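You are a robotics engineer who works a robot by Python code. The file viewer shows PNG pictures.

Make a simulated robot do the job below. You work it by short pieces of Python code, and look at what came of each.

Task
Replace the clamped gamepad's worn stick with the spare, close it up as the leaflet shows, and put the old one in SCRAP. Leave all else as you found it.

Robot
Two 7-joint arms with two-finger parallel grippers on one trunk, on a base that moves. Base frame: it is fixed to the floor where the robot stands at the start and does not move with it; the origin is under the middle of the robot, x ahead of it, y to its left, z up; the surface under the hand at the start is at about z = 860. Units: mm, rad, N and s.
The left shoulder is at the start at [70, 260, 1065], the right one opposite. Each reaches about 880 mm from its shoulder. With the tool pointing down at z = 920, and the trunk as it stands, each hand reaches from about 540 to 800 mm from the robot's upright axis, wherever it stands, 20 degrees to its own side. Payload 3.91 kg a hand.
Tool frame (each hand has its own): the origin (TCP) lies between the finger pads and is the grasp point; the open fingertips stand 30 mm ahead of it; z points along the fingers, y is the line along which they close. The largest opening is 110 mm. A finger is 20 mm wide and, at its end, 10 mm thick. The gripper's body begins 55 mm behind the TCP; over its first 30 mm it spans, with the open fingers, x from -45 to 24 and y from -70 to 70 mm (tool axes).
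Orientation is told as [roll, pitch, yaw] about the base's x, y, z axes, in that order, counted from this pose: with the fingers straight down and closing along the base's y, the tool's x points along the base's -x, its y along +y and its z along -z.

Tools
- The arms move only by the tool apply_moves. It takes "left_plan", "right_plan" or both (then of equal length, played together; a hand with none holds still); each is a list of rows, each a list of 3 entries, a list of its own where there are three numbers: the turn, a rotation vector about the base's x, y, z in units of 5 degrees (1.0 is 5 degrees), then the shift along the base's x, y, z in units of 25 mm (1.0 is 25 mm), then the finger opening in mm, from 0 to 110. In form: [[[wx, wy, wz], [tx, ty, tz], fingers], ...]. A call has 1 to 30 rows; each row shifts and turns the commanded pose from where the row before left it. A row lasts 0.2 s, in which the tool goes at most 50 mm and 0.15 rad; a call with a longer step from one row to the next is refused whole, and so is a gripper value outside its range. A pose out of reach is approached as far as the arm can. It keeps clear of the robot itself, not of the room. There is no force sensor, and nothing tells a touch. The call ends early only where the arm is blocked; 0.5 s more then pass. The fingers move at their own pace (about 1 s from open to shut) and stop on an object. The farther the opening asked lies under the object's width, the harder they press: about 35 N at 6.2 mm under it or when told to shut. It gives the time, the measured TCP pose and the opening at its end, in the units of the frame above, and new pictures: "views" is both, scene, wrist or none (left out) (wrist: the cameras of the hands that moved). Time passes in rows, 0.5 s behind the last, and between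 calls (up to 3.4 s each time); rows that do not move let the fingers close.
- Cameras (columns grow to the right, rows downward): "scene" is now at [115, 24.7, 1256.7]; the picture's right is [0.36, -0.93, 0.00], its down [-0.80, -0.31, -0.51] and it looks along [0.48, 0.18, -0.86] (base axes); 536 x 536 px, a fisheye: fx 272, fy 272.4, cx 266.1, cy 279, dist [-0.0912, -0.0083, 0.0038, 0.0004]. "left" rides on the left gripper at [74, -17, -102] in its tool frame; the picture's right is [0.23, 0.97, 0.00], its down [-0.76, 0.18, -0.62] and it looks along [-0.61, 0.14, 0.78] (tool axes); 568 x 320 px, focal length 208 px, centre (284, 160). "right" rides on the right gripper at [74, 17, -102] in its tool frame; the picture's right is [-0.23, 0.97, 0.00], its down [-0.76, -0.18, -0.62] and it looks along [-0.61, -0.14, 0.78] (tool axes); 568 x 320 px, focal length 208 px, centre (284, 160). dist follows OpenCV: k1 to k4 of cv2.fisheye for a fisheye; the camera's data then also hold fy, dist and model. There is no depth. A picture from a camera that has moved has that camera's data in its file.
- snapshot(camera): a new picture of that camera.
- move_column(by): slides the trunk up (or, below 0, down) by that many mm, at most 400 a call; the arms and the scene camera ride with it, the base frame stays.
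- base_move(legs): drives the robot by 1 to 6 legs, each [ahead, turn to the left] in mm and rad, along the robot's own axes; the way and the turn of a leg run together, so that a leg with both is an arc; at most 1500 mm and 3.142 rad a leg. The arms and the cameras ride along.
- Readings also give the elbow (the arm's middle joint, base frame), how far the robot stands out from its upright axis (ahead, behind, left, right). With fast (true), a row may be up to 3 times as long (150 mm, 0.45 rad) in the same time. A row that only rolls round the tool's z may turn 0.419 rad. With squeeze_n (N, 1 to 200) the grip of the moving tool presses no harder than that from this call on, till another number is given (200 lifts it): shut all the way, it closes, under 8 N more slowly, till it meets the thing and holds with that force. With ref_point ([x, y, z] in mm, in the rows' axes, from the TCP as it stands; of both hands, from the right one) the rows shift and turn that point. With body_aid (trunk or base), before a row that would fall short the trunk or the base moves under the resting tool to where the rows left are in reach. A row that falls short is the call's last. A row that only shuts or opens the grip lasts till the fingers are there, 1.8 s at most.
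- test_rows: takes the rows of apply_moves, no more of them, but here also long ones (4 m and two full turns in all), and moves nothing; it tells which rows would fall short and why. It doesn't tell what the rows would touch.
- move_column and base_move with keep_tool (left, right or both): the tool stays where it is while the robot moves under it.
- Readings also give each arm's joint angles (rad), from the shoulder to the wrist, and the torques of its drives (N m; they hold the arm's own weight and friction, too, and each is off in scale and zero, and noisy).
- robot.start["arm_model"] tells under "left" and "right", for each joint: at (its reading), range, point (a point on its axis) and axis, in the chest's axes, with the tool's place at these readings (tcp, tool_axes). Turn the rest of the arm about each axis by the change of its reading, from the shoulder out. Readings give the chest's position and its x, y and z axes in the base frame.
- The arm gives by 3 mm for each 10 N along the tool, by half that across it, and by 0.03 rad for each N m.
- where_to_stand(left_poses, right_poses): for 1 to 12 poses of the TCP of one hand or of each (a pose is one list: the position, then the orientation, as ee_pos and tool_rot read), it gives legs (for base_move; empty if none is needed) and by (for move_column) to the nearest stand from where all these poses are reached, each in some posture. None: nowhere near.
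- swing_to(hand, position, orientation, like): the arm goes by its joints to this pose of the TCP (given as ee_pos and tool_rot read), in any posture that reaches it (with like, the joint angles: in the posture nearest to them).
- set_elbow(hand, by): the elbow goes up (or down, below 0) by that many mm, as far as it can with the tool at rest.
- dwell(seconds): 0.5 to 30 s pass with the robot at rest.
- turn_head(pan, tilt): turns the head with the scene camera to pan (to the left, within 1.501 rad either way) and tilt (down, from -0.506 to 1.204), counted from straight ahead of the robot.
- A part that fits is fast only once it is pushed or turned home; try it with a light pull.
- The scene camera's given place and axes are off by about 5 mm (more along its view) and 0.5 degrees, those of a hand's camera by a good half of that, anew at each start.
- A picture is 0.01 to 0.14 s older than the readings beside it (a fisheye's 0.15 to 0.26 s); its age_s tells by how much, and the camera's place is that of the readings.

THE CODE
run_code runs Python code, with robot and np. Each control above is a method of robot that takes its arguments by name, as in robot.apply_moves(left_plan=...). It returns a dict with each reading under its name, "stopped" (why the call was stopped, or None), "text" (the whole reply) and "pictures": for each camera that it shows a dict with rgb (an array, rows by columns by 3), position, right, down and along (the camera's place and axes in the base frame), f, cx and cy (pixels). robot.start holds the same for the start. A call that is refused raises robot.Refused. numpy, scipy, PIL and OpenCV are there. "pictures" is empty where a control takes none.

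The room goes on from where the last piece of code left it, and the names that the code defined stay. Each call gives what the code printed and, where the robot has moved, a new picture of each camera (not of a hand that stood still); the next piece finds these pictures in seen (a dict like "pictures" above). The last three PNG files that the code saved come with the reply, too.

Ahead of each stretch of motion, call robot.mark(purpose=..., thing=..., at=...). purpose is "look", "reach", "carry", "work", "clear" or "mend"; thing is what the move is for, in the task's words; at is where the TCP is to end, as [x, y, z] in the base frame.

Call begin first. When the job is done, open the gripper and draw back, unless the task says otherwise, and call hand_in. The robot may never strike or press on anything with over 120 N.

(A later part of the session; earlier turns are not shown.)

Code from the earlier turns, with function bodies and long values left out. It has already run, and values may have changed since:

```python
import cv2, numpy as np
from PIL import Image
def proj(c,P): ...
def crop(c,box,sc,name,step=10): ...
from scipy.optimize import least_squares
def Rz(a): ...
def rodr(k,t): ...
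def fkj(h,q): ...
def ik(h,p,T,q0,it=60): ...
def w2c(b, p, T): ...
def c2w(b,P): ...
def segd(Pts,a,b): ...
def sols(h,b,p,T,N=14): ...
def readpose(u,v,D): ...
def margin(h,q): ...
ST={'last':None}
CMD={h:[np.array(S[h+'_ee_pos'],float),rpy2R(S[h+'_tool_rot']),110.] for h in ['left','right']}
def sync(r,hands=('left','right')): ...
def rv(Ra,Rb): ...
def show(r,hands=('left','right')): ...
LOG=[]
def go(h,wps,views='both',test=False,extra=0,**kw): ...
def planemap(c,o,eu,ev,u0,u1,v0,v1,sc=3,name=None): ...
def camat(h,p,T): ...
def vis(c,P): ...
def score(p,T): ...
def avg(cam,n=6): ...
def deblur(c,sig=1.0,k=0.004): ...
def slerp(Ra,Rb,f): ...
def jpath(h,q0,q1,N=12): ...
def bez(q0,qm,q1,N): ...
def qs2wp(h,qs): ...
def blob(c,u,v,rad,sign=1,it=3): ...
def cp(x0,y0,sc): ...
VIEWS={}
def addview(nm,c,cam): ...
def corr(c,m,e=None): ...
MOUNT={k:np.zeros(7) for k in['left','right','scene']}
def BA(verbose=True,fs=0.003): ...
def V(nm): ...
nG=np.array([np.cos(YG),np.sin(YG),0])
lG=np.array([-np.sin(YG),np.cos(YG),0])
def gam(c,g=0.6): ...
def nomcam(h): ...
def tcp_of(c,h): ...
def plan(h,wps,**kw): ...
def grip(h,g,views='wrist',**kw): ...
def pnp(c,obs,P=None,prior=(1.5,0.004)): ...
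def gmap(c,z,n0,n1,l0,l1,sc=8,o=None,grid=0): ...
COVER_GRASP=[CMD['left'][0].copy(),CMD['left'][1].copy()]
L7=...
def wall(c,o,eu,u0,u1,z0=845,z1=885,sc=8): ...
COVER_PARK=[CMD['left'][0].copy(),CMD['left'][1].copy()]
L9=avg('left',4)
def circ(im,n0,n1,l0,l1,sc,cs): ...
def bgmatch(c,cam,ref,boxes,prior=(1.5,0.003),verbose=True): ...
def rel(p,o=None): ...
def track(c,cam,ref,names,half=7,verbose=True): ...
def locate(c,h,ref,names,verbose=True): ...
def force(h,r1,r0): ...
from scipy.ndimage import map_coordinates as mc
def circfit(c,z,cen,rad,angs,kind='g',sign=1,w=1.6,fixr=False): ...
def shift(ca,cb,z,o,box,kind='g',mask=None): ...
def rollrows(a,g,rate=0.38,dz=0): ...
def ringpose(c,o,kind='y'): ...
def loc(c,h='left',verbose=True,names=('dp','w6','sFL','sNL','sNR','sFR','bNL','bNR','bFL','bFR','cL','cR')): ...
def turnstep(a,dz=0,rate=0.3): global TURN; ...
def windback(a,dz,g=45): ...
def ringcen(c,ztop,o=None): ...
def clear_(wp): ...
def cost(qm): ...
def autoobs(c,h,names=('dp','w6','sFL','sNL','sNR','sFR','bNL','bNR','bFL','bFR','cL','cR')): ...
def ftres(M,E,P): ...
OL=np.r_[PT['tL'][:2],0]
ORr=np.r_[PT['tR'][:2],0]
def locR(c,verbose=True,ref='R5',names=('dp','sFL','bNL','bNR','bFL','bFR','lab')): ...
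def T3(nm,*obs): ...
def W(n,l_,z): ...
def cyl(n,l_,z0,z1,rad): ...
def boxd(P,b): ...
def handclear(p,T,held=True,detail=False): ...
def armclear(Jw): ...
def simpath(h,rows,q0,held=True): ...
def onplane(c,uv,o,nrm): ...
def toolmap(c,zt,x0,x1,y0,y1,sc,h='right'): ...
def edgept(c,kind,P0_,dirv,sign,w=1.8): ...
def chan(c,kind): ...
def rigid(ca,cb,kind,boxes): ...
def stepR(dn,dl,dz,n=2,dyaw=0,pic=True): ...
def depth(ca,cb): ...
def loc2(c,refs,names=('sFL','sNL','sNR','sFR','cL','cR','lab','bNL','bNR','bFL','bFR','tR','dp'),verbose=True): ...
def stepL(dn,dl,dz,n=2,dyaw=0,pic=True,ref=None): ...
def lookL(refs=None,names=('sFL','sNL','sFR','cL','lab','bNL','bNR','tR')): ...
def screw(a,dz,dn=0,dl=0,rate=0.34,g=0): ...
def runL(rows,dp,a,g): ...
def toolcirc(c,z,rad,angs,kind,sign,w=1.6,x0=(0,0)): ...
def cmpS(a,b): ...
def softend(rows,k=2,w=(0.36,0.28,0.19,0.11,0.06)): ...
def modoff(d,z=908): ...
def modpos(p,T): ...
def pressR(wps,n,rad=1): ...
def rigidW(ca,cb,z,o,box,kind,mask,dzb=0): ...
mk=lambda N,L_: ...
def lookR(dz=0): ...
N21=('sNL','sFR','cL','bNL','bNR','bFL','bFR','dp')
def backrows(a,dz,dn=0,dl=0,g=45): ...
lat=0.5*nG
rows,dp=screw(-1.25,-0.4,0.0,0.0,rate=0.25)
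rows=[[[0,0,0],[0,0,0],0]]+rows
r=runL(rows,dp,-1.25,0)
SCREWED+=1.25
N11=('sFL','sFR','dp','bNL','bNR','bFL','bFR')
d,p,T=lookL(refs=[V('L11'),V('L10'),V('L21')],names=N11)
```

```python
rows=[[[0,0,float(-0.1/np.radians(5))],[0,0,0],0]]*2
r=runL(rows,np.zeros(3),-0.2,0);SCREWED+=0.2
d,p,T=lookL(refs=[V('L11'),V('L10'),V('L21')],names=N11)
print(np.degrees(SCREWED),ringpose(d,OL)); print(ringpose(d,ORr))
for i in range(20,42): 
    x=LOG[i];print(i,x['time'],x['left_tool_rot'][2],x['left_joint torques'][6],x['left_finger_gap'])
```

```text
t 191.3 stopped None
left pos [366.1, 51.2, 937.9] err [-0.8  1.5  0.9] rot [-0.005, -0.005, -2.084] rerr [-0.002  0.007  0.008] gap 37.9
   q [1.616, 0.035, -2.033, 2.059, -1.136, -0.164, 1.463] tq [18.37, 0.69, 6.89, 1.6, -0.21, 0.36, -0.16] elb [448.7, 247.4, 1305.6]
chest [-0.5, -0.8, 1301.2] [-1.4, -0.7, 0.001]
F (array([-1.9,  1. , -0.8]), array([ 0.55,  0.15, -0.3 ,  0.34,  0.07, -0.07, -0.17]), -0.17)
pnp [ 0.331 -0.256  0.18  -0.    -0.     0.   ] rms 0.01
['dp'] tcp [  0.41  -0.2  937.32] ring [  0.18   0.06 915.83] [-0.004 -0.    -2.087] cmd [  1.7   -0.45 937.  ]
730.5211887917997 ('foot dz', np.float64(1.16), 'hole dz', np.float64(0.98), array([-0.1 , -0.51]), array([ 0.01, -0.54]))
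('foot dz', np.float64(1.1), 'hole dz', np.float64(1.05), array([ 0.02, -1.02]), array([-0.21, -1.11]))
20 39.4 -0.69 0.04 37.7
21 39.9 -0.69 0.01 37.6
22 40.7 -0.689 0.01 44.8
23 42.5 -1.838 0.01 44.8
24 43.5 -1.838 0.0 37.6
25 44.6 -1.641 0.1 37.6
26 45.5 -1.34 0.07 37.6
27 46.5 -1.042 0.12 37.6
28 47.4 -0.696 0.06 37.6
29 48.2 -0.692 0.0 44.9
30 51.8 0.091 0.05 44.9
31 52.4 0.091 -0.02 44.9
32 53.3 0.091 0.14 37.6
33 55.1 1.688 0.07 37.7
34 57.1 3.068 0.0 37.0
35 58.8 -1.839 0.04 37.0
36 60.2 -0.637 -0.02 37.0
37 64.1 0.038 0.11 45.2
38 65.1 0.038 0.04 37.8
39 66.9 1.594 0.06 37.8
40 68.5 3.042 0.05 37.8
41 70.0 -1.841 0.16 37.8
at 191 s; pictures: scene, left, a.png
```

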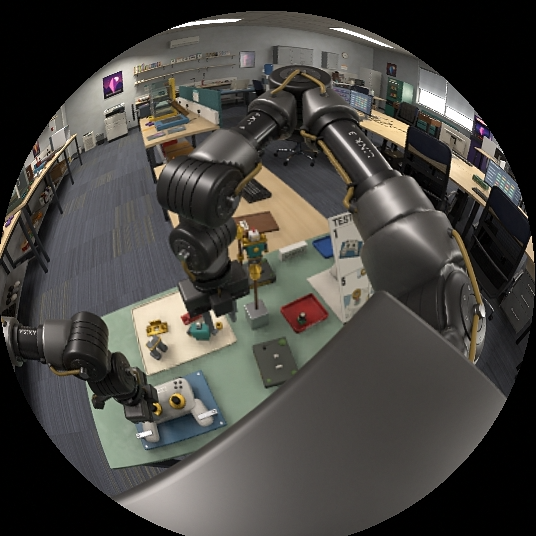

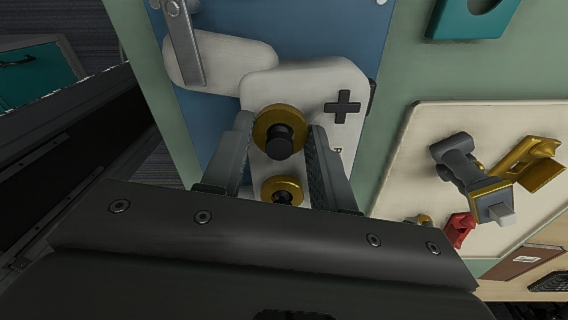

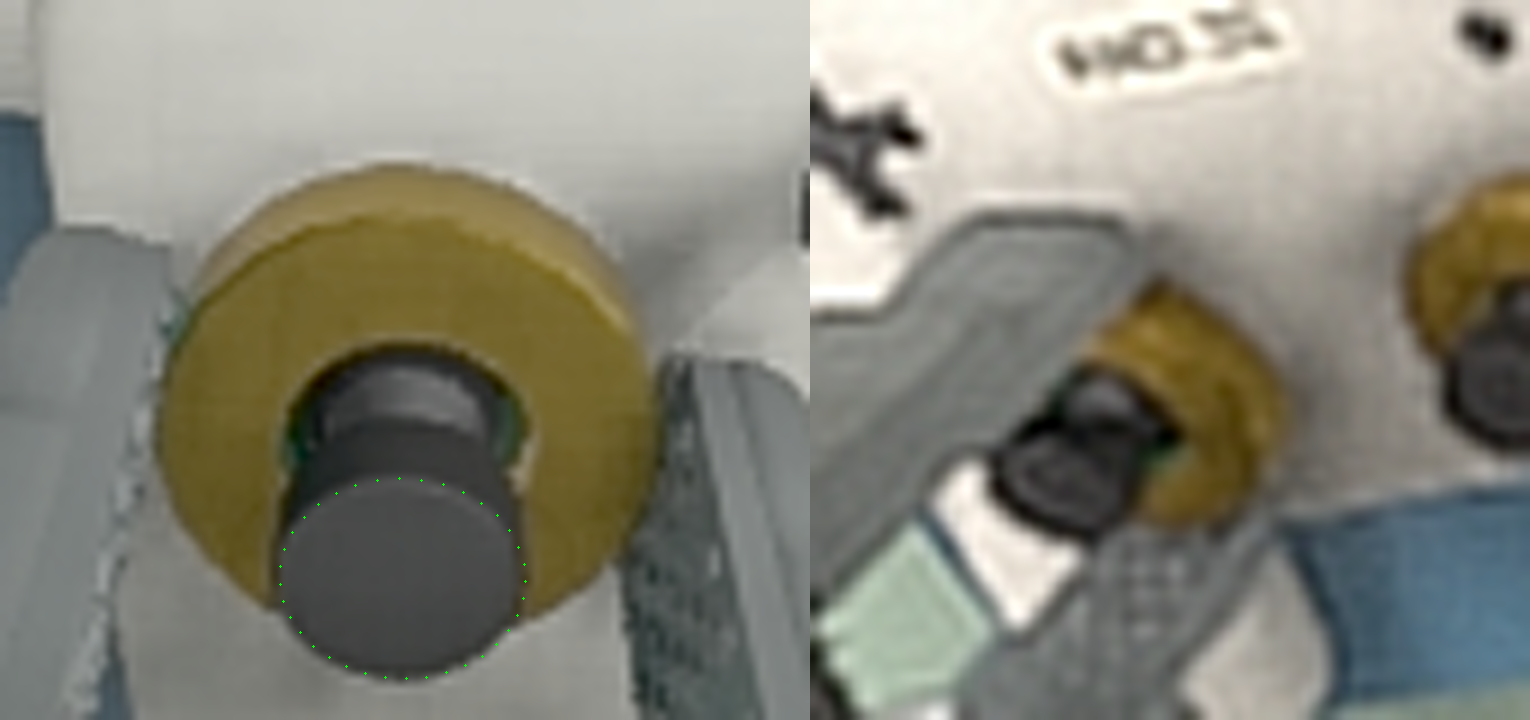

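```python
L38=avg('left',40)
crop(gam(L38,0.6),(248,98,312,158),20,'a.png',0)
def edgeprof(c,z,rad,angs,kind,sign,x0,w=1.2):
    c0=corr(c,MOUNT['left']);p,T=tcp_of(c0,'left');g=chan(c0,kind);out=[]
    for a in np.radians(angs):
        rs=np.arange(rad-w,rad+w,0.04);P=np.c_[x0[0]+rs*np.cos(a),x0[1]+rs*np.sin(a),np.full(len(rs),z)]@T.T+p;uv=proj(c0,P)
        v=mc(g,[uv[:,1],uv[:,0]],order=3,mode='nearest');dv=sign*np.gradient(v);i=dv.argmax();m=np.clip(dv-0.4*dv[i],0,None)*(abs(rs-rs[i])<0.9);out.append((m*rs).sum()/max(m.sum(),1e-9))
    return np.array(out)
print(toolcirc(L38,23.5,9.4,np.arange(-80,60,5),'y',1))
```

```text
(array([ 0.06, -0.34]), np.float64(0.07), 28)
at 191 s; pictures: a.png
```

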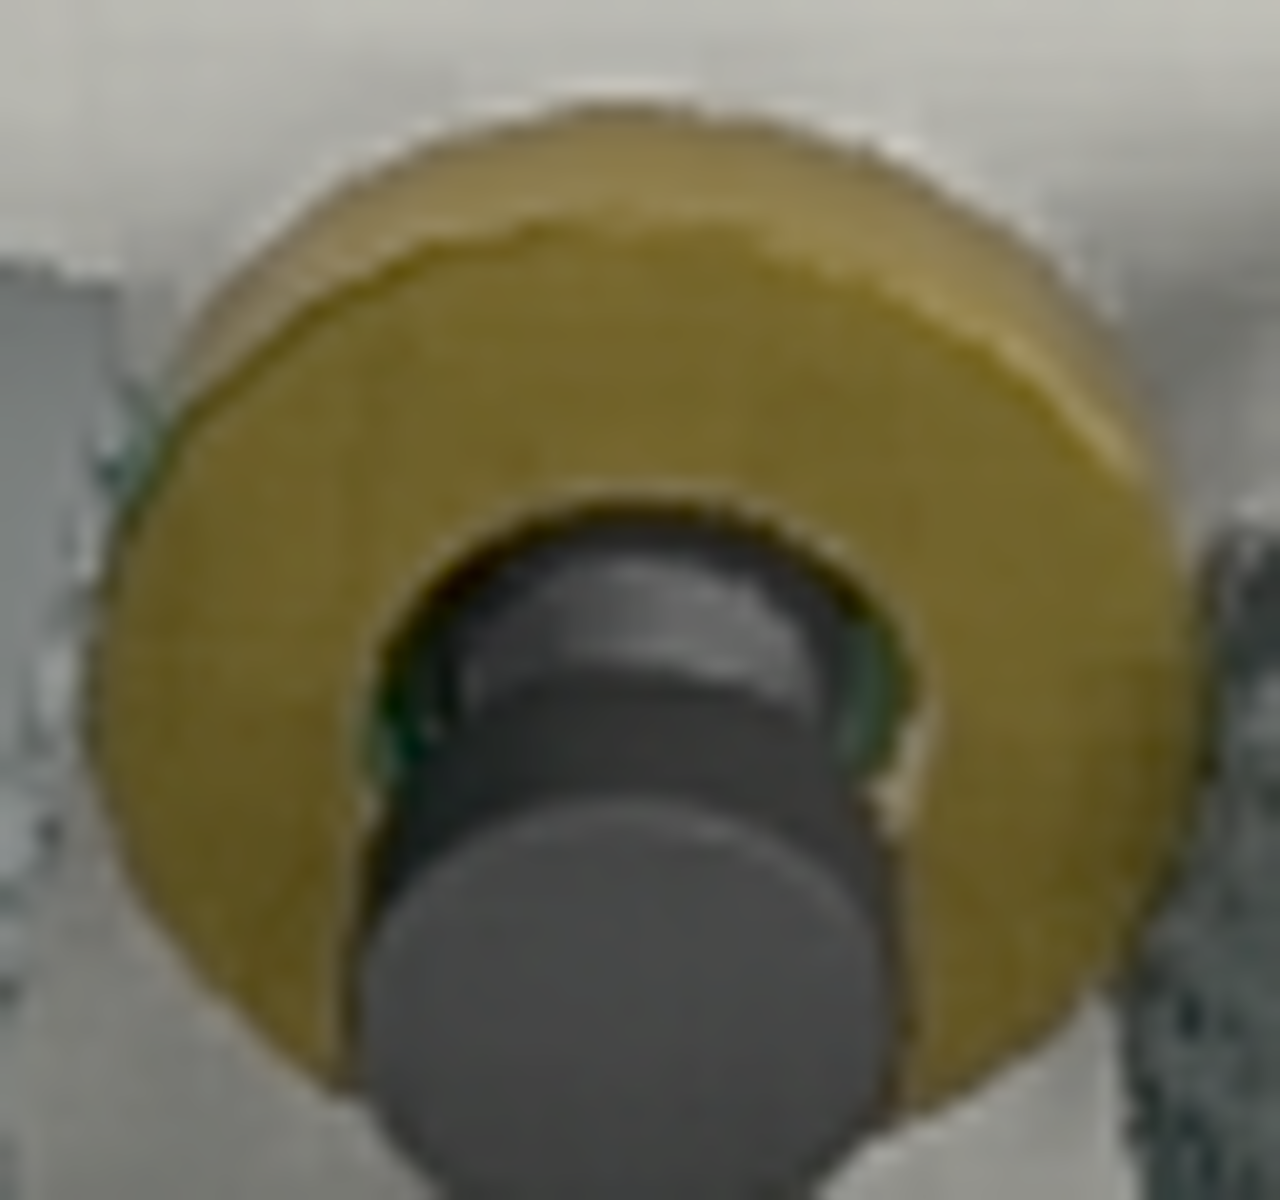

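```python
rows=[[[0,0,float(-a_/np.radians(5))],[0,0,0],0] for a_ in (0.12,0.2,0.2,0.1)]
r=runL(rows,np.zeros(3),-0.62,0);SCREWED+=0.62
d,p,T=lookL(refs=[V('L11'),V('L10'),V('L21')],names=N11+('cL','sNL','cR','lab'))
print(np.degrees(SCREWED),ringpose(d,OL)); print(ringpose(d,ORr))
```

```text
t 192.4 stopped None
left pos [366.4, 50.5, 937.2] err [-0.5  0.8  0.2] rot [-0.002, -0.001, -2.708] rerr [0.001 0.002 0.004] gap 37.3
   q [1.642, 0.017, -2.075, 2.061, -1.089, -0.162, 0.848] tq [18.0, 0.33, 7.05, 1.3, -0.47, 0.52, 0.05] elb [448.2, 238.9, 1315.5]
chest [1.1, -1.0, 1302.5] [-1.4, -0.7, 0.001]
F (array([-2.2,  1.7, -0.3]), array([ 0.04, -0.38,  0.01, -0.1 , -0.03,  0.02,  0.04]), 0.04)
pnp [ 0.688 -0.855 -0.9    0.    -0.     0.001] rms 0.14
['dp', 'bNL', 'bNR', 'bFL', 'bFR'] tcp [  0.34  -0.56 936.56] ring [  0.34  -0.29 915.06] [-0.001 -0.001 -2.708] cmd [  1.7   -0.45 937.  ]
766.0445720899106 ('foot dz', np.float64(0.19), 'hole dz', np.float64(0.17), array([ 0.3 , -0.35]), array([ 0.01, -0.13]))
code49:12: RuntimeWarning: invalid value encountered in scalar divide
  m=np.clip(dv-0.5*dv[i],0,None)*(abs(rs-rs[i])<0.8);rr=(m*rs).sum()/m.sum();pts.append((rr*np.cos(a),rr*np.sin(a)))
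Traceback (most recent call last):
  File "code157", line 4, in <module>
    print(np.degrees(SCREWED),ringpose(d,OL)); print(ringpose(d,ORr))
                                                     ~~~~~~~~^^^^^^^
  File "code55", line 7, in ringpose
    ft=circfit(c,ZT,o,19,a0+np.arange(-45,46,4),kind,-1,w=2.2,fixr=True)[0][:2];ho=circfit(c,ZT+9,o,9.4,a0+np.arange(-60,61,5),kind,1,w=2.2,fixr=True)[0][:2]
       ~~~~~~~^^^^^^^^^^^^^^^^^^^^^^^^^^^^^^^^^^^^^^^^^^^^^^^^^^^^^^^^^^
  File "code49", line 14, in circfit
    s=least_squares(lambda x:np.hypot(*(pts-x[:2]).T)-(rad if fixr else x[2]),[0,0,rad],loss='soft_l1',f_scale=0.15)
ValueError: Residuals are not finite in the initial point.
at 192 s; pictures: scene, left, a.png
```

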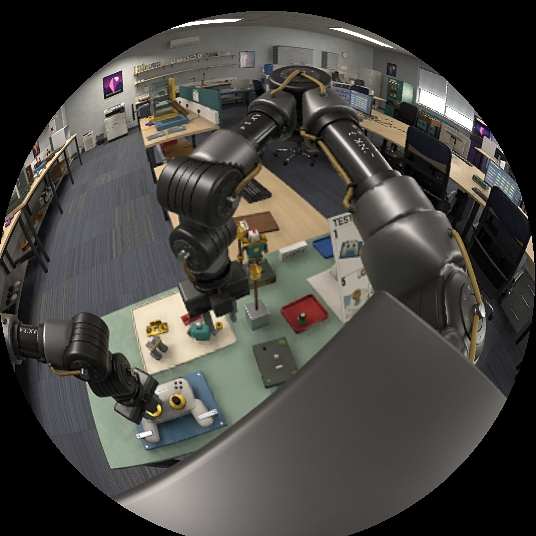

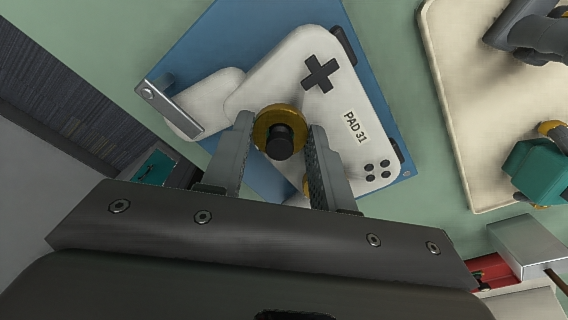

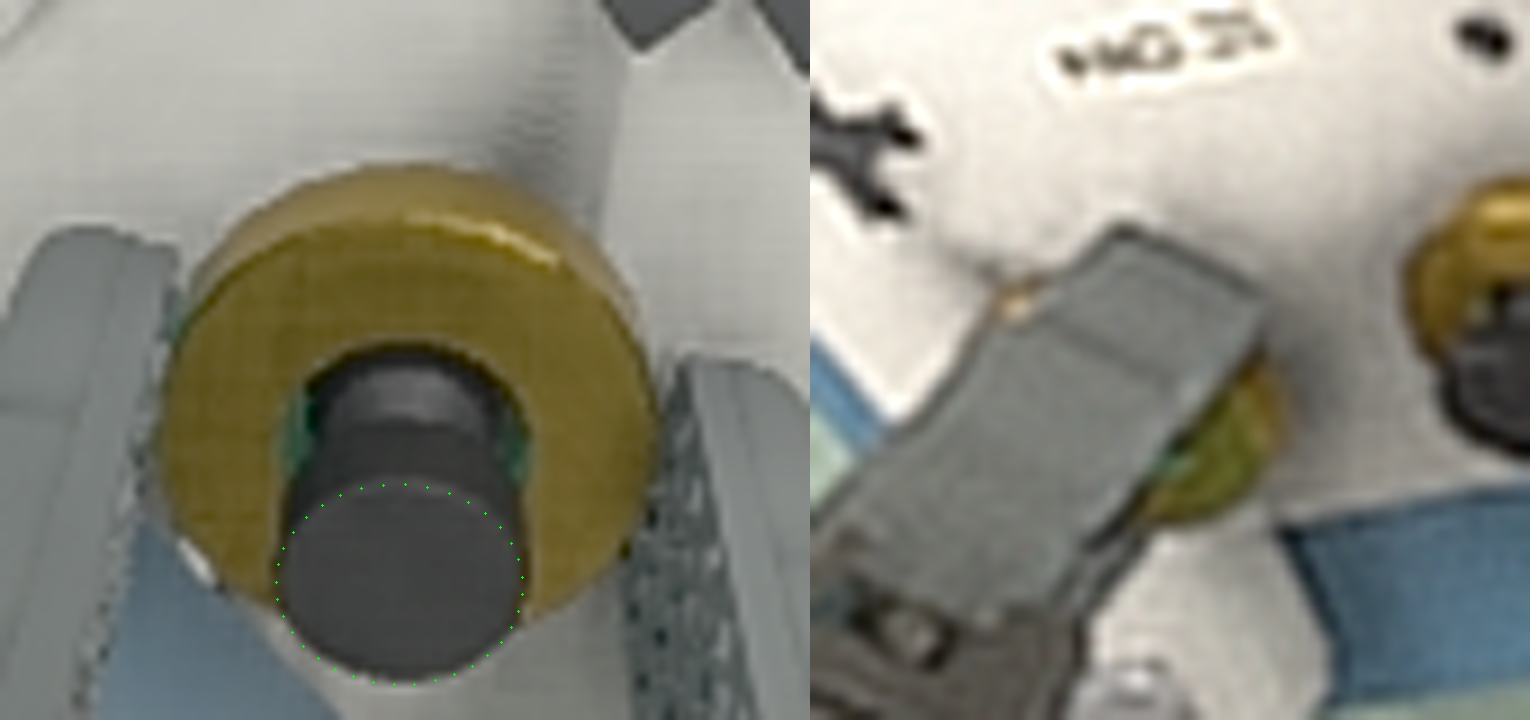

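```python
rows=[[[0,0,float(-a_/np.radians(5))],[0,0,0],0] for a_ in (0.08,0.07)]
r=runL(rows,np.zeros(3),-0.15,0);SCREWED+=0.15
d,p,T=lookL(refs=[V('L11'),V('L10'),V('L21')],names=N11+('cL','sNL','cR','lab'))
print(np.degrees(SCREWED),ringpose(d,OL))
```

```text
t 193.1 stopped None
left pos [368.0, 51.0, 937.9] err [1.1 1.3 0.9] rot [0.0, -0.002, -2.841] rerr [-0.001  0.002  0.021] gap 37.3
   q [1.646, 0.019, -2.079, 2.061, -1.084, -0.161, 0.714] tq [19.03, 0.38, 7.18, 1.28, -0.52, 0.5, -0.58] elb [447.3, 238.0, 1313.3]
chest [0.6, -1.9, 1303.1] [-1.4, -0.7, 0.001]
F (array([-2. ,  2. ,  1.6]), array([ 0.42, -0.47, -0.16, -0.1 ,  0.01,  0.03, -0.59]), -0.59)
pnp [-0.66   0.406  0.846 -0.     0.    -0.001] rms 0.13
['dp', 'bNL', 'bNR', 'bFL', 'bFR'] tcp [  1.18  -0.   936.5 ] ring [  1.21   0.24 915.  ] [ 0.001 -0.002 -2.841] cmd [  1.7   -0.45 937.  ]
774.638939016873 ('foot dz', np.float64(0.17), 'hole dz', np.float64(0.15), array([ 0.27, -0.4 ]), array([ 0.07, -0.2 ]))
at 193 s; pictures: scene, left, a.png
```

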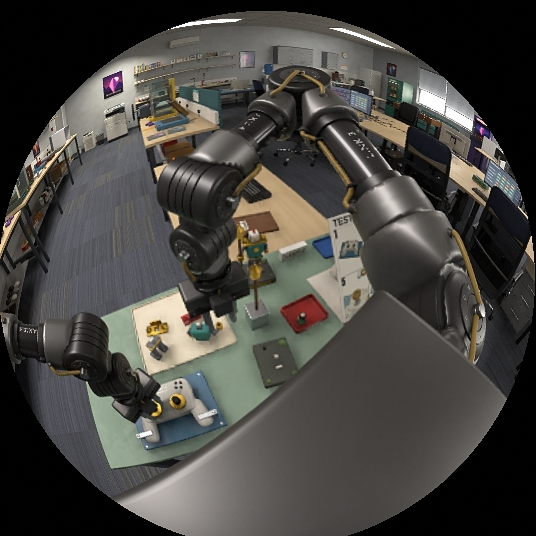

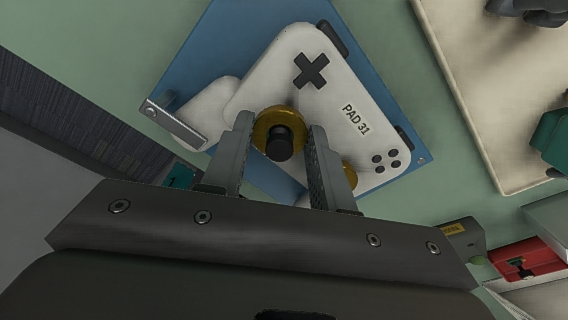

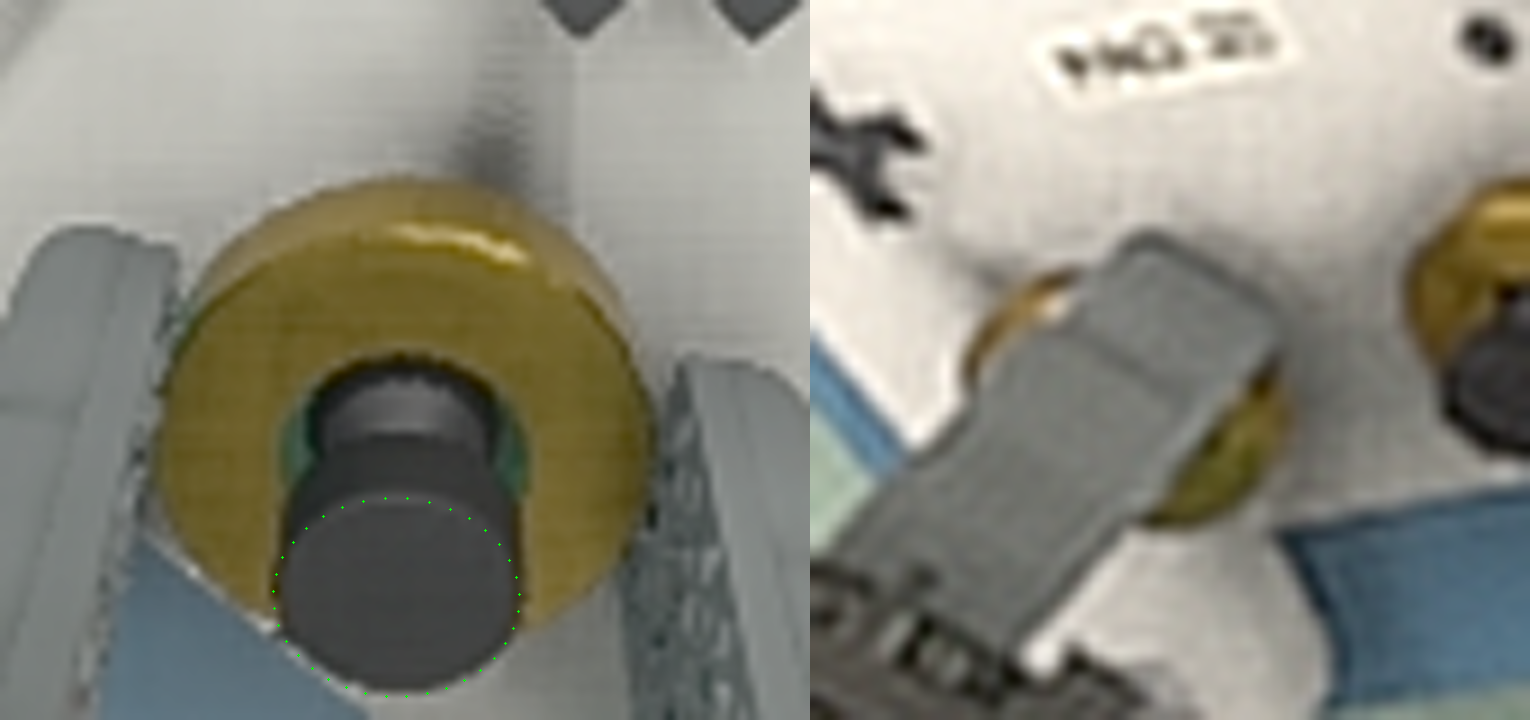

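```python
RC=COVER_PARK[1];print(COVER_PARK,rel(COVER_PARK[0]),COVER_GRASP)
robot.mark(purpose='clear',thing='brass ring: let go and lift off',at=[float(x) for x in W(0,0,972)])
c0=CMD['left'][0].copy()
rows=[[[0,0,0],[0,0,0],46]]
CMD['left'][2]=46
tgt=np.r_[COVER_PARK[0][:2],925.0]
rows1,end,path=plan('left',[(c0+[0,0,38],Rz(0.1)@CMD['left'][1],46),(np.r_[COVER_PARK[0][:2],965.0],RC,60),(tgt,RC,60)],rad=18,v=30,w=0.135)
rows1=softend(rows1,2,(0.4,0.3,0.2,0.1))
print([rel(x).round().tolist() for x in path],[x[2] for x in rows1])
print(robot.test_rows(left_plan=rows+rows1)['text'])
```

```text
[array([519.339, 118.673, 894.   ]), array([[ 0.268,  0.964,  0.   ],
       [ 0.964, -0.268,  0.   ],
       [ 0.   ,  0.   , -1.   ]])] [130.11 106.81 894.  ] [array([357.4,  19.6, 937.2]), array([[ 0.268,  0.964,  0.   ],
       [ 0.964, -0.268,  0.   ],
       [ 0.   ,  0.   , -1.   ]])]
[[2.0, -0.0, 947.0], [5.0, 2.0, 969.0], [20.0, 15.0, 974.0], [39.0, 30.0, 972.0], [57.0, 46.0, 971.0], [76.0, 62.0, 969.0], [95.0, 77.0, 968.0], [113.0, 93.0, 966.0], [128.0, 105.0, 959.0], [130.0, 107.0, 935.0], [130.0, 107.0, 925.0]] [46.0, 46.0, 60.0, 60.0, 60.0, 60.0, 60.0, 60.0, 60.0, 60.0, 60.0, 60.0, 60.0]
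every row is in reach
at 193 s; pictures: scene
```

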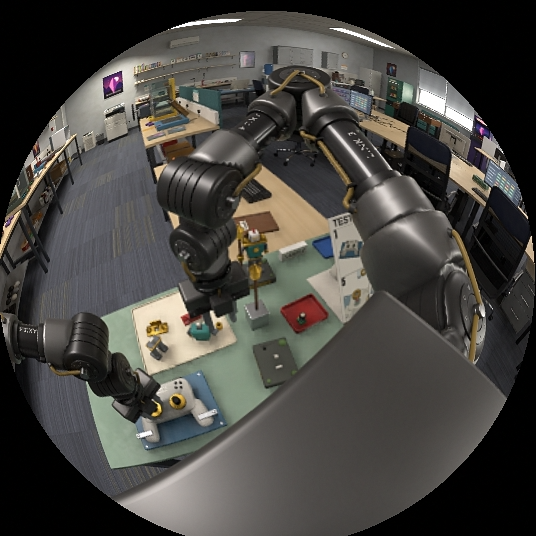

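```python
r=robot.apply_moves(left_plan=rows);LOG.append(r)
robot.mark(purpose='reach',thing='teal cover',at=[518.5,118.7,893.0])
r=robot.apply_moves(left_plan=rows1);CMD['left']=end;LOG.append(r);ST['last']=r;show(r,('left',))
L39=avg('left',12)
crop(gam(L39,0.7),(170,20,400,210),5,'a.png')
crop(gam(L7,0.7),(170,20,400,210),5,'b.png')
R23=avg('right',12);crop(gam(deblur(R23,1.0,0.002),0.8),(115,110,215,175),10,'c.png',0)
```

```text
t 196.7 stopped None
left pos [519.1, 119.4, 924.1] err [-0.2  0.7 -0.9] rot [-0.009, -0.003, -1.842] rerr [-0.     0.009 -0.   ] gap 60.4
   q [1.616, 0.211, -2.075, 1.595, -1.077, 0.044, 1.112] tq [22.5, -0.07, 7.79, -0.81, -0.15, -0.01, 0.03] elb [443.3, 311.7, 1301.8]
chest [0.1, -0.1, 1299.5] [-1.4, -0.7, 0.001]
at 197 s; pictures: scene, left, a.png, b.png, c.png
```

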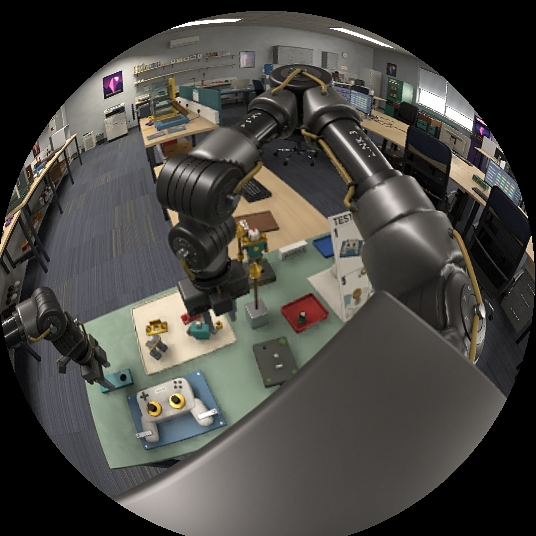

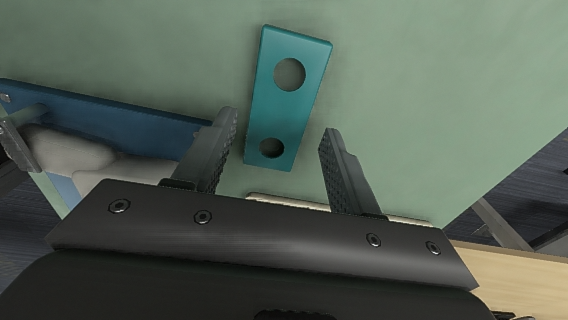

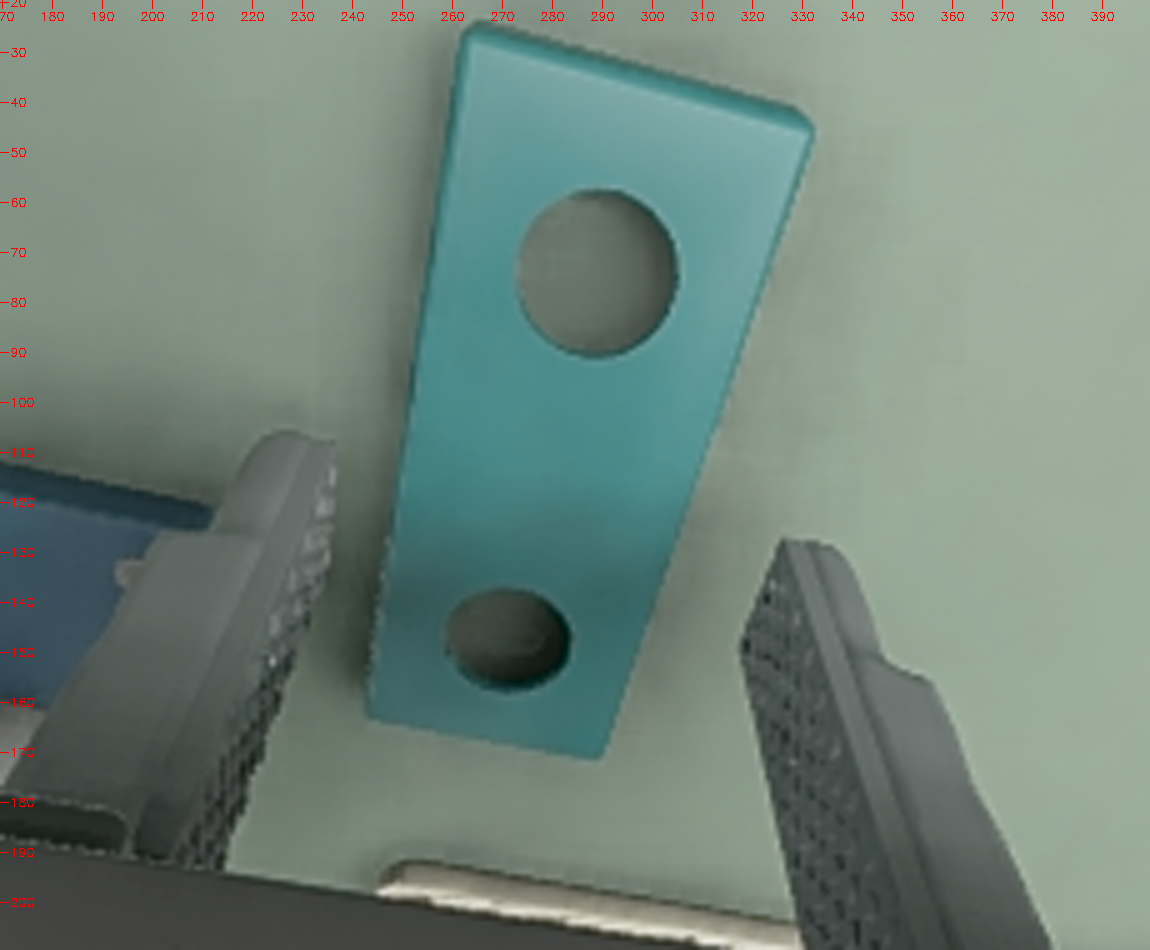

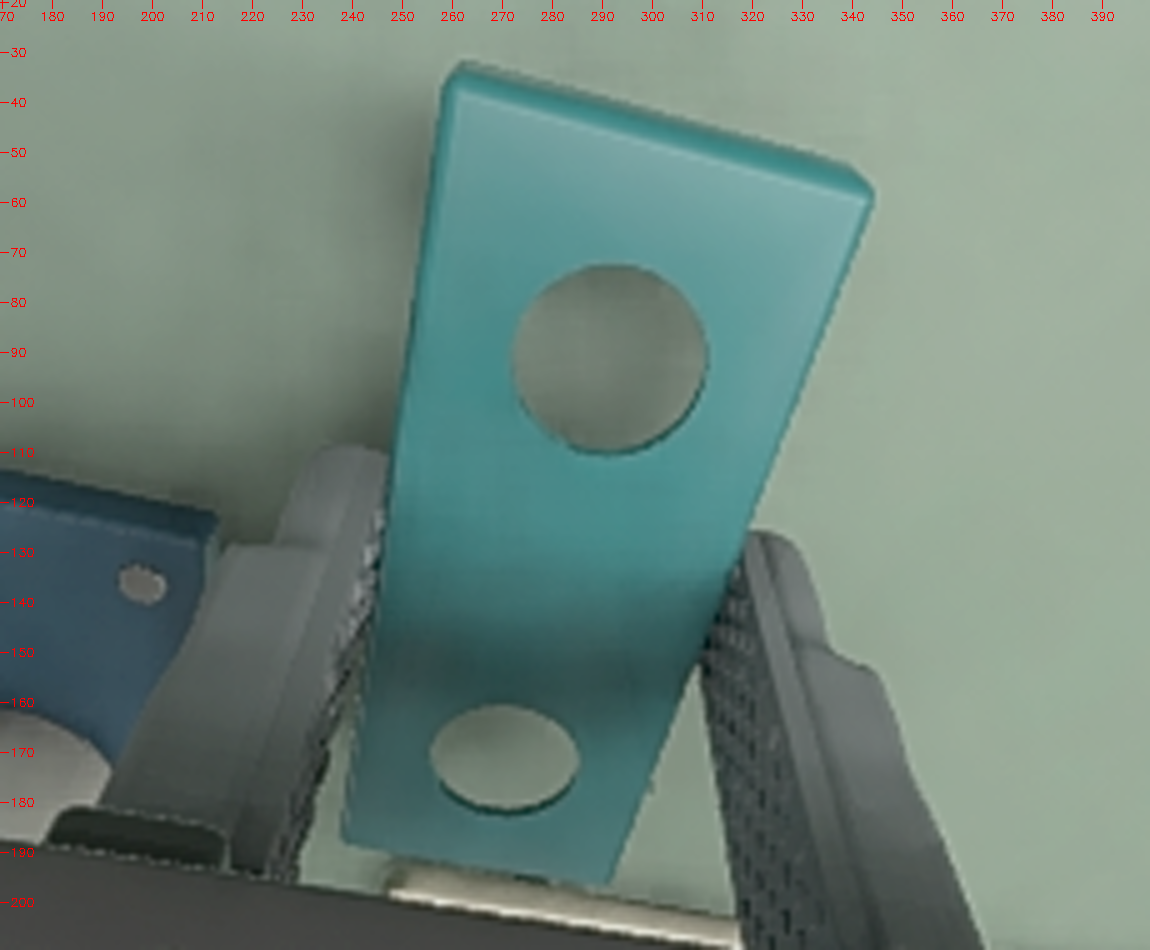

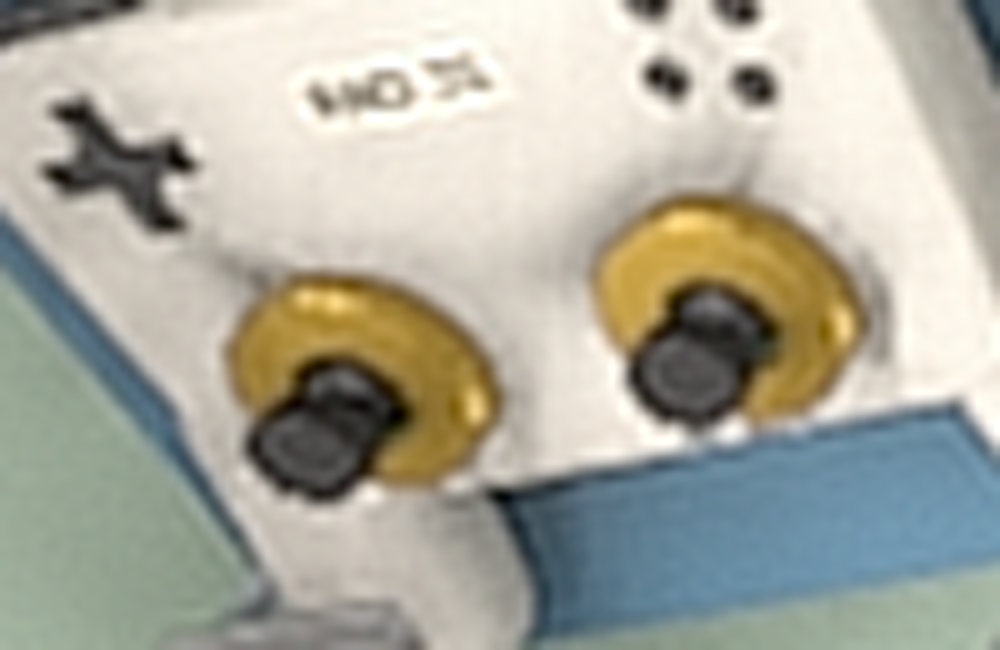

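```python
def holepts(c0,p,T,x0,z,rad,angs,w=2.5):
    g=c0['f32'] if 'f32' in c0 else c0['rgb'].astype(float);g=(g[...,2]+g[...,1])/2-g[...,0];g=g/(cv2.GaussianBlur((c0['rgb'].astype(np.float32)).mean(2),(0,0),0.5)+20);out=[]
    for a in np.radians(angs):
        rs=np.arange(rad-w,rad+w,0.05);P=np.c_[x0[0]+rs*np.cos(a),x0[1]+rs*np.sin(a),np.full(len(rs),z)]@T.T+p;uv=proj(c0,P)
        v=mc(g,[uv[:,1],uv[:,0]],order=3,mode='nearest');dv=np.gradient(v);i=dv.argmax()
        if 0<i<len(rs)-1 and dv[i]>0:
            m=np.clip(dv-0.5*dv[i],0,None)*(abs(rs-rs[i])<0.9);rr=(m*rs).sum()/m.sum();out.append(proj(c0,np.array([x0[0]+rr*np.cos(a),x0[1]+rr*np.sin(a),z])@T.T+p))
    return np.array(out)
def coverfit(c,z0,x0=(0,0),fixz=False,angs=np.arange(-100,101,6)):
    c0=corr(c,MOUNT['left']);p,T=tcp_of(c0,'left');U=[holepts(c0,p,T,(x0[0]+s*32.05,x0[1]),z0,11.3,angs) for s in (1,-1)]
    def rays(uv): 
        D=(uv[:,0:1]-c0['cx'])/c0['f']*np.array(c0['right'])+(uv[:,1:2]-c0['cy'])/c0['f']*np.array(c0['down'])+np.array(c0['along']);return D@T
    C=(np.array(c0['position'])-p)@T;Ds=[rays(u) for u in U]
    def res(x):
        z=z0 if fixz else x[3];o=[]
        for s,D in zip((1,-1),Ds):
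            X=C+D*((z-C[2])/D[:,2])[:,None];o.append(np.hypot(X[:,0]-x[0]-s*32.05*np.cos(x[2]),X[:,1]-x[1]-s*32.05*np.sin(x[2]))-x[4])
        return np.concatenate(o)
    s=least_squares(res,[x0[0],x0[1],0,z0,11.3],loss='soft_l1',f_scale=0.15);return s.x.round(3),np.std(s.fun).round(2)
print('in hand before',coverfit(L7,20.5),coverfit(L7,20.5,fixz=True));print('at release',coverfit(L9,20.5))
print('now',coverfit(L39,52,(0,0)))
c0=corr(L39,MOUNT['left']);print(tcp_of(c0,'left')[0])
```

```text
in hand before (array([-1.251, -0.342,  0.001, 21.374, 11.567]), np.float64(0.16)) (array([-0.603, -0.472,  0.001, 20.5  , 11.436]), np.float64(0.22))
at release (array([ 0.062, -1.21 ,  0.007, 20.413, 10.81 ]), np.float64(0.23))
now (array([-0.131, -1.917,  0.002, 50.873, 10.951]), np.float64(0.11))
[519.549 118.709 923.879]
at 197 s; pictures: none, as the robot has not moved
```

```python
c0=CMD['left'][0].copy()
rows,end,_=plan('left',[(c0-1.6*nG+[0,0,-30.3],None,None)],n=5)
r=robot.apply_moves(left_plan=rows+[[[0,0,0],[0,0,0],0]]);end[2]=0;CMD['left']=end;LOG.append(r);ST['last']=r;show(r,('left',))
L40=avg('left',12);print(coverfit(L40,21),coverfit(L40,21.3,fixz=True))
crop(gam(L40,0.7),(170,20,400,210),5,'a.png')
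```

```text
t 199.1 stopped None
left pos [516.3, 119.9, 894.5] err [-1.5  0.8 -0.2] rot [-0.007, -0.001, -1.84] rerr [0.001 0.007 0.002] gap 45.9
   q [1.557, 0.201, -2.093, 1.553, -1.049, 0.003, 1.086] tq [22.06, -0.22, 7.67, -0.75, -0.25, 0.08, 0.08] elb [445.0, 309.1, 1280.0]
chest [-0.0, -0.2, 1299.5] [-1.4, -0.7, 0.001]
(array([-0.263, -1.16 ,  0.004, 20.636, 10.91 ]), np.float64(0.21)) (array([-0.626, -1.085,  0.005, 21.199, 10.963]), np.float64(0.23))
at 199 s; pictures: scene, left, a.png
```

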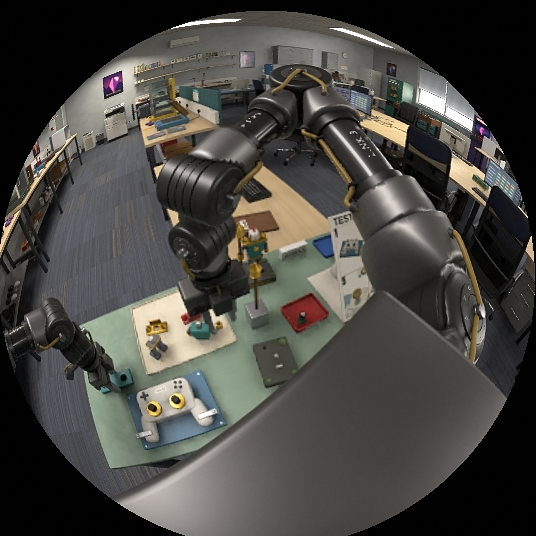

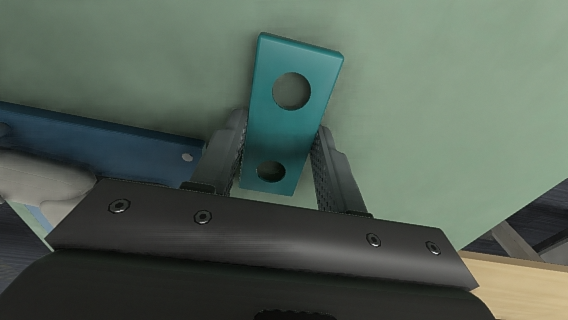

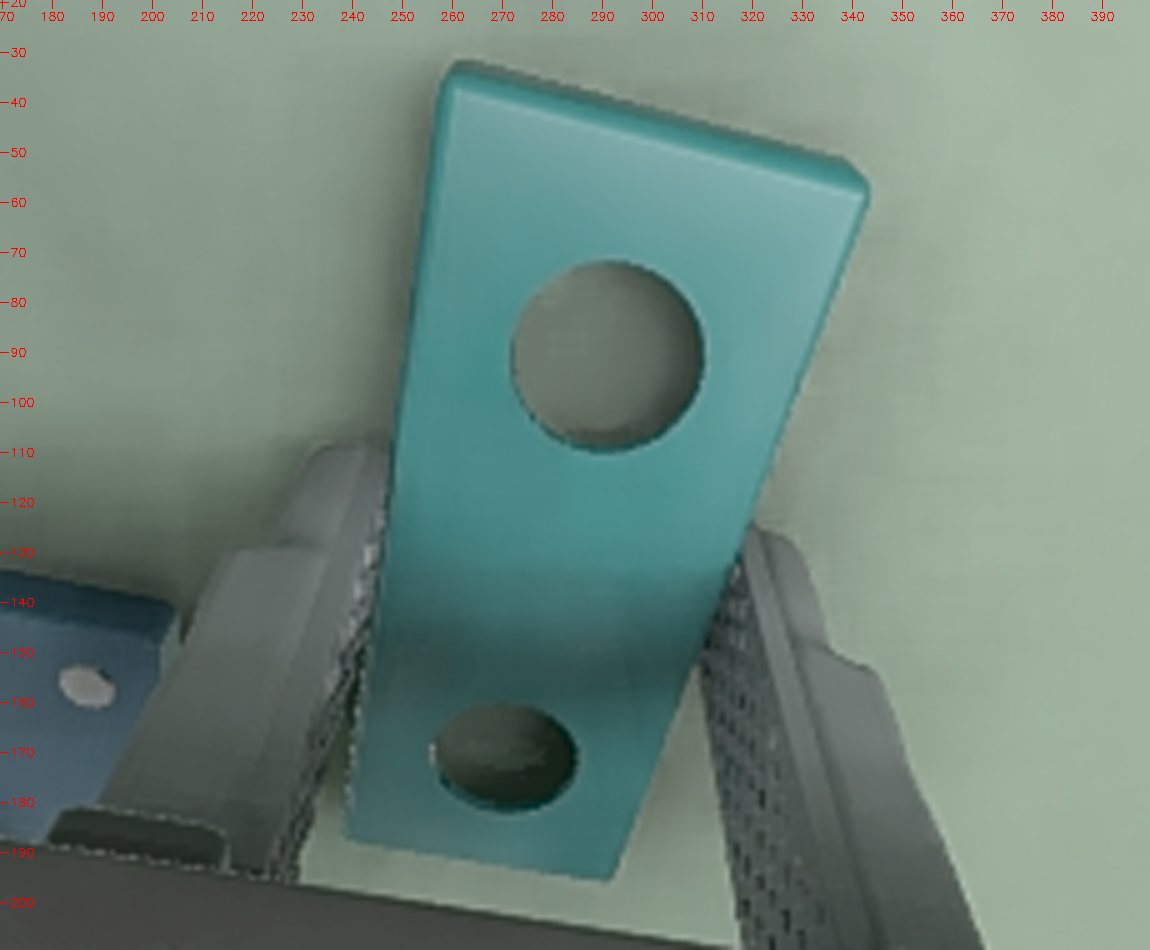

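```python
robot.mark(purpose='carry',thing='teal cover: back onto the gamepad',at=[float(x) for x in W(0,-32,937)])
c0=CMD['left'][0].copy()
rows,end,path=plan('left',[(np.r_[c0[:2],975.0],None,None),(W(1.5,-32.3,992),None,None),(W(1.5,-32.3,969),None,None)],rad=25,v=30)
rows=softend(rows,2,(0.34,0.26,0.19,0.13,0.08))
print([rel(x).round().tolist() for x in path]);print(robot.test_rows(left_plan=rows)['text'])
r=robot.apply_moves(left_plan=rows);CMD['left']=end;LOG.append(r);ST['last']=r;show(r,('left',));R_FREE2=r
def lookC(z=21.2):
    c=avg('left',12);d,p,T=loc2(c,[V('L10'),V('L11'),V('L2')],names=('dp','sFL','sFR','sNL','bNL','bNR','bFL','bFR','cL'))
    x,e=coverfit(c,z,(-0.5,-0.7),fixz=True);cen=p+T@[x[0],x[1],z];ax=T@[np.cos(x[2]),np.sin(x[2]),0]
    print('cover in hand',x,e,'centre',(rel(cen)-[0,-32.05,0]).round(2),'yaw off (deg)',round(np.degrees(-np.arctan2(ax@nG,ax@lG)),2),'tilt',round(np.degrees(ax[2]),2))
    im=crop(gam(d,0.7),(205,20,365,205),5,None,0)
    Image.fromarray(np.hstack([im,cv2.resize(crop(gam(deblur(avg('right',10),1.0,0.002),0.8),(110,100,225,195),8,None,0),(760*925//760*115//95*0+1120,925))])).save('a.png')
    return d,p,T
d,p,T=lookC()
```

```text
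[[129.0, 107.0, 904.0], [129.0, 107.0, 930.0], [128.0, 106.0, 957.0], [120.0, 97.0, 974.0], [103.0, 79.0, 978.0], [84.0, 58.0, 981.0], [65.0, 38.0, 983.0], [47.0, 17.0, 986.0], [28.0, -3.0, 988.0], [11.0, -22.0, 988.0], [2.0, -32.0, 978.0], [2.0, -32.0, 969.0]]
every row is in reach
t 202.4 stopped None
left pos [355.7, 20.5, 970.1] err [-2.5  1.4  1.1] rot [-0.009, -0.001, -1.84] rerr [0.001 0.009 0.002] gap 45.9
   q [1.66, -0.031, -1.936, 2.066, -1.199, -0.084, 1.796] tq [18.12, 0.25, 7.87, 0.0, -0.17, 0.03, 0.05] elb [446.4, 220.0, 1326.5]
chest [0.7, 0.3, 1300.0] [-1.4, -0.7, 0.001]
pnp [-1.266 -0.02  -0.334  0.     0.    -0.   ] rms 0.02
['dp'] tcp [ -0.51 -32.28 968.96] ring [ -0.88 -32.09 947.46] [-0.008 -0.    -1.841] cmd [  1.5 -32.3 969. ]
cover in hand [-1.025 -0.518  0.009 21.2   11.312] 0.59 centre [ -1.2   -1.27 947.76] yaw off (deg) -0.47 tilt -0.02
at 202 s; pictures: scene, left, a.png
```

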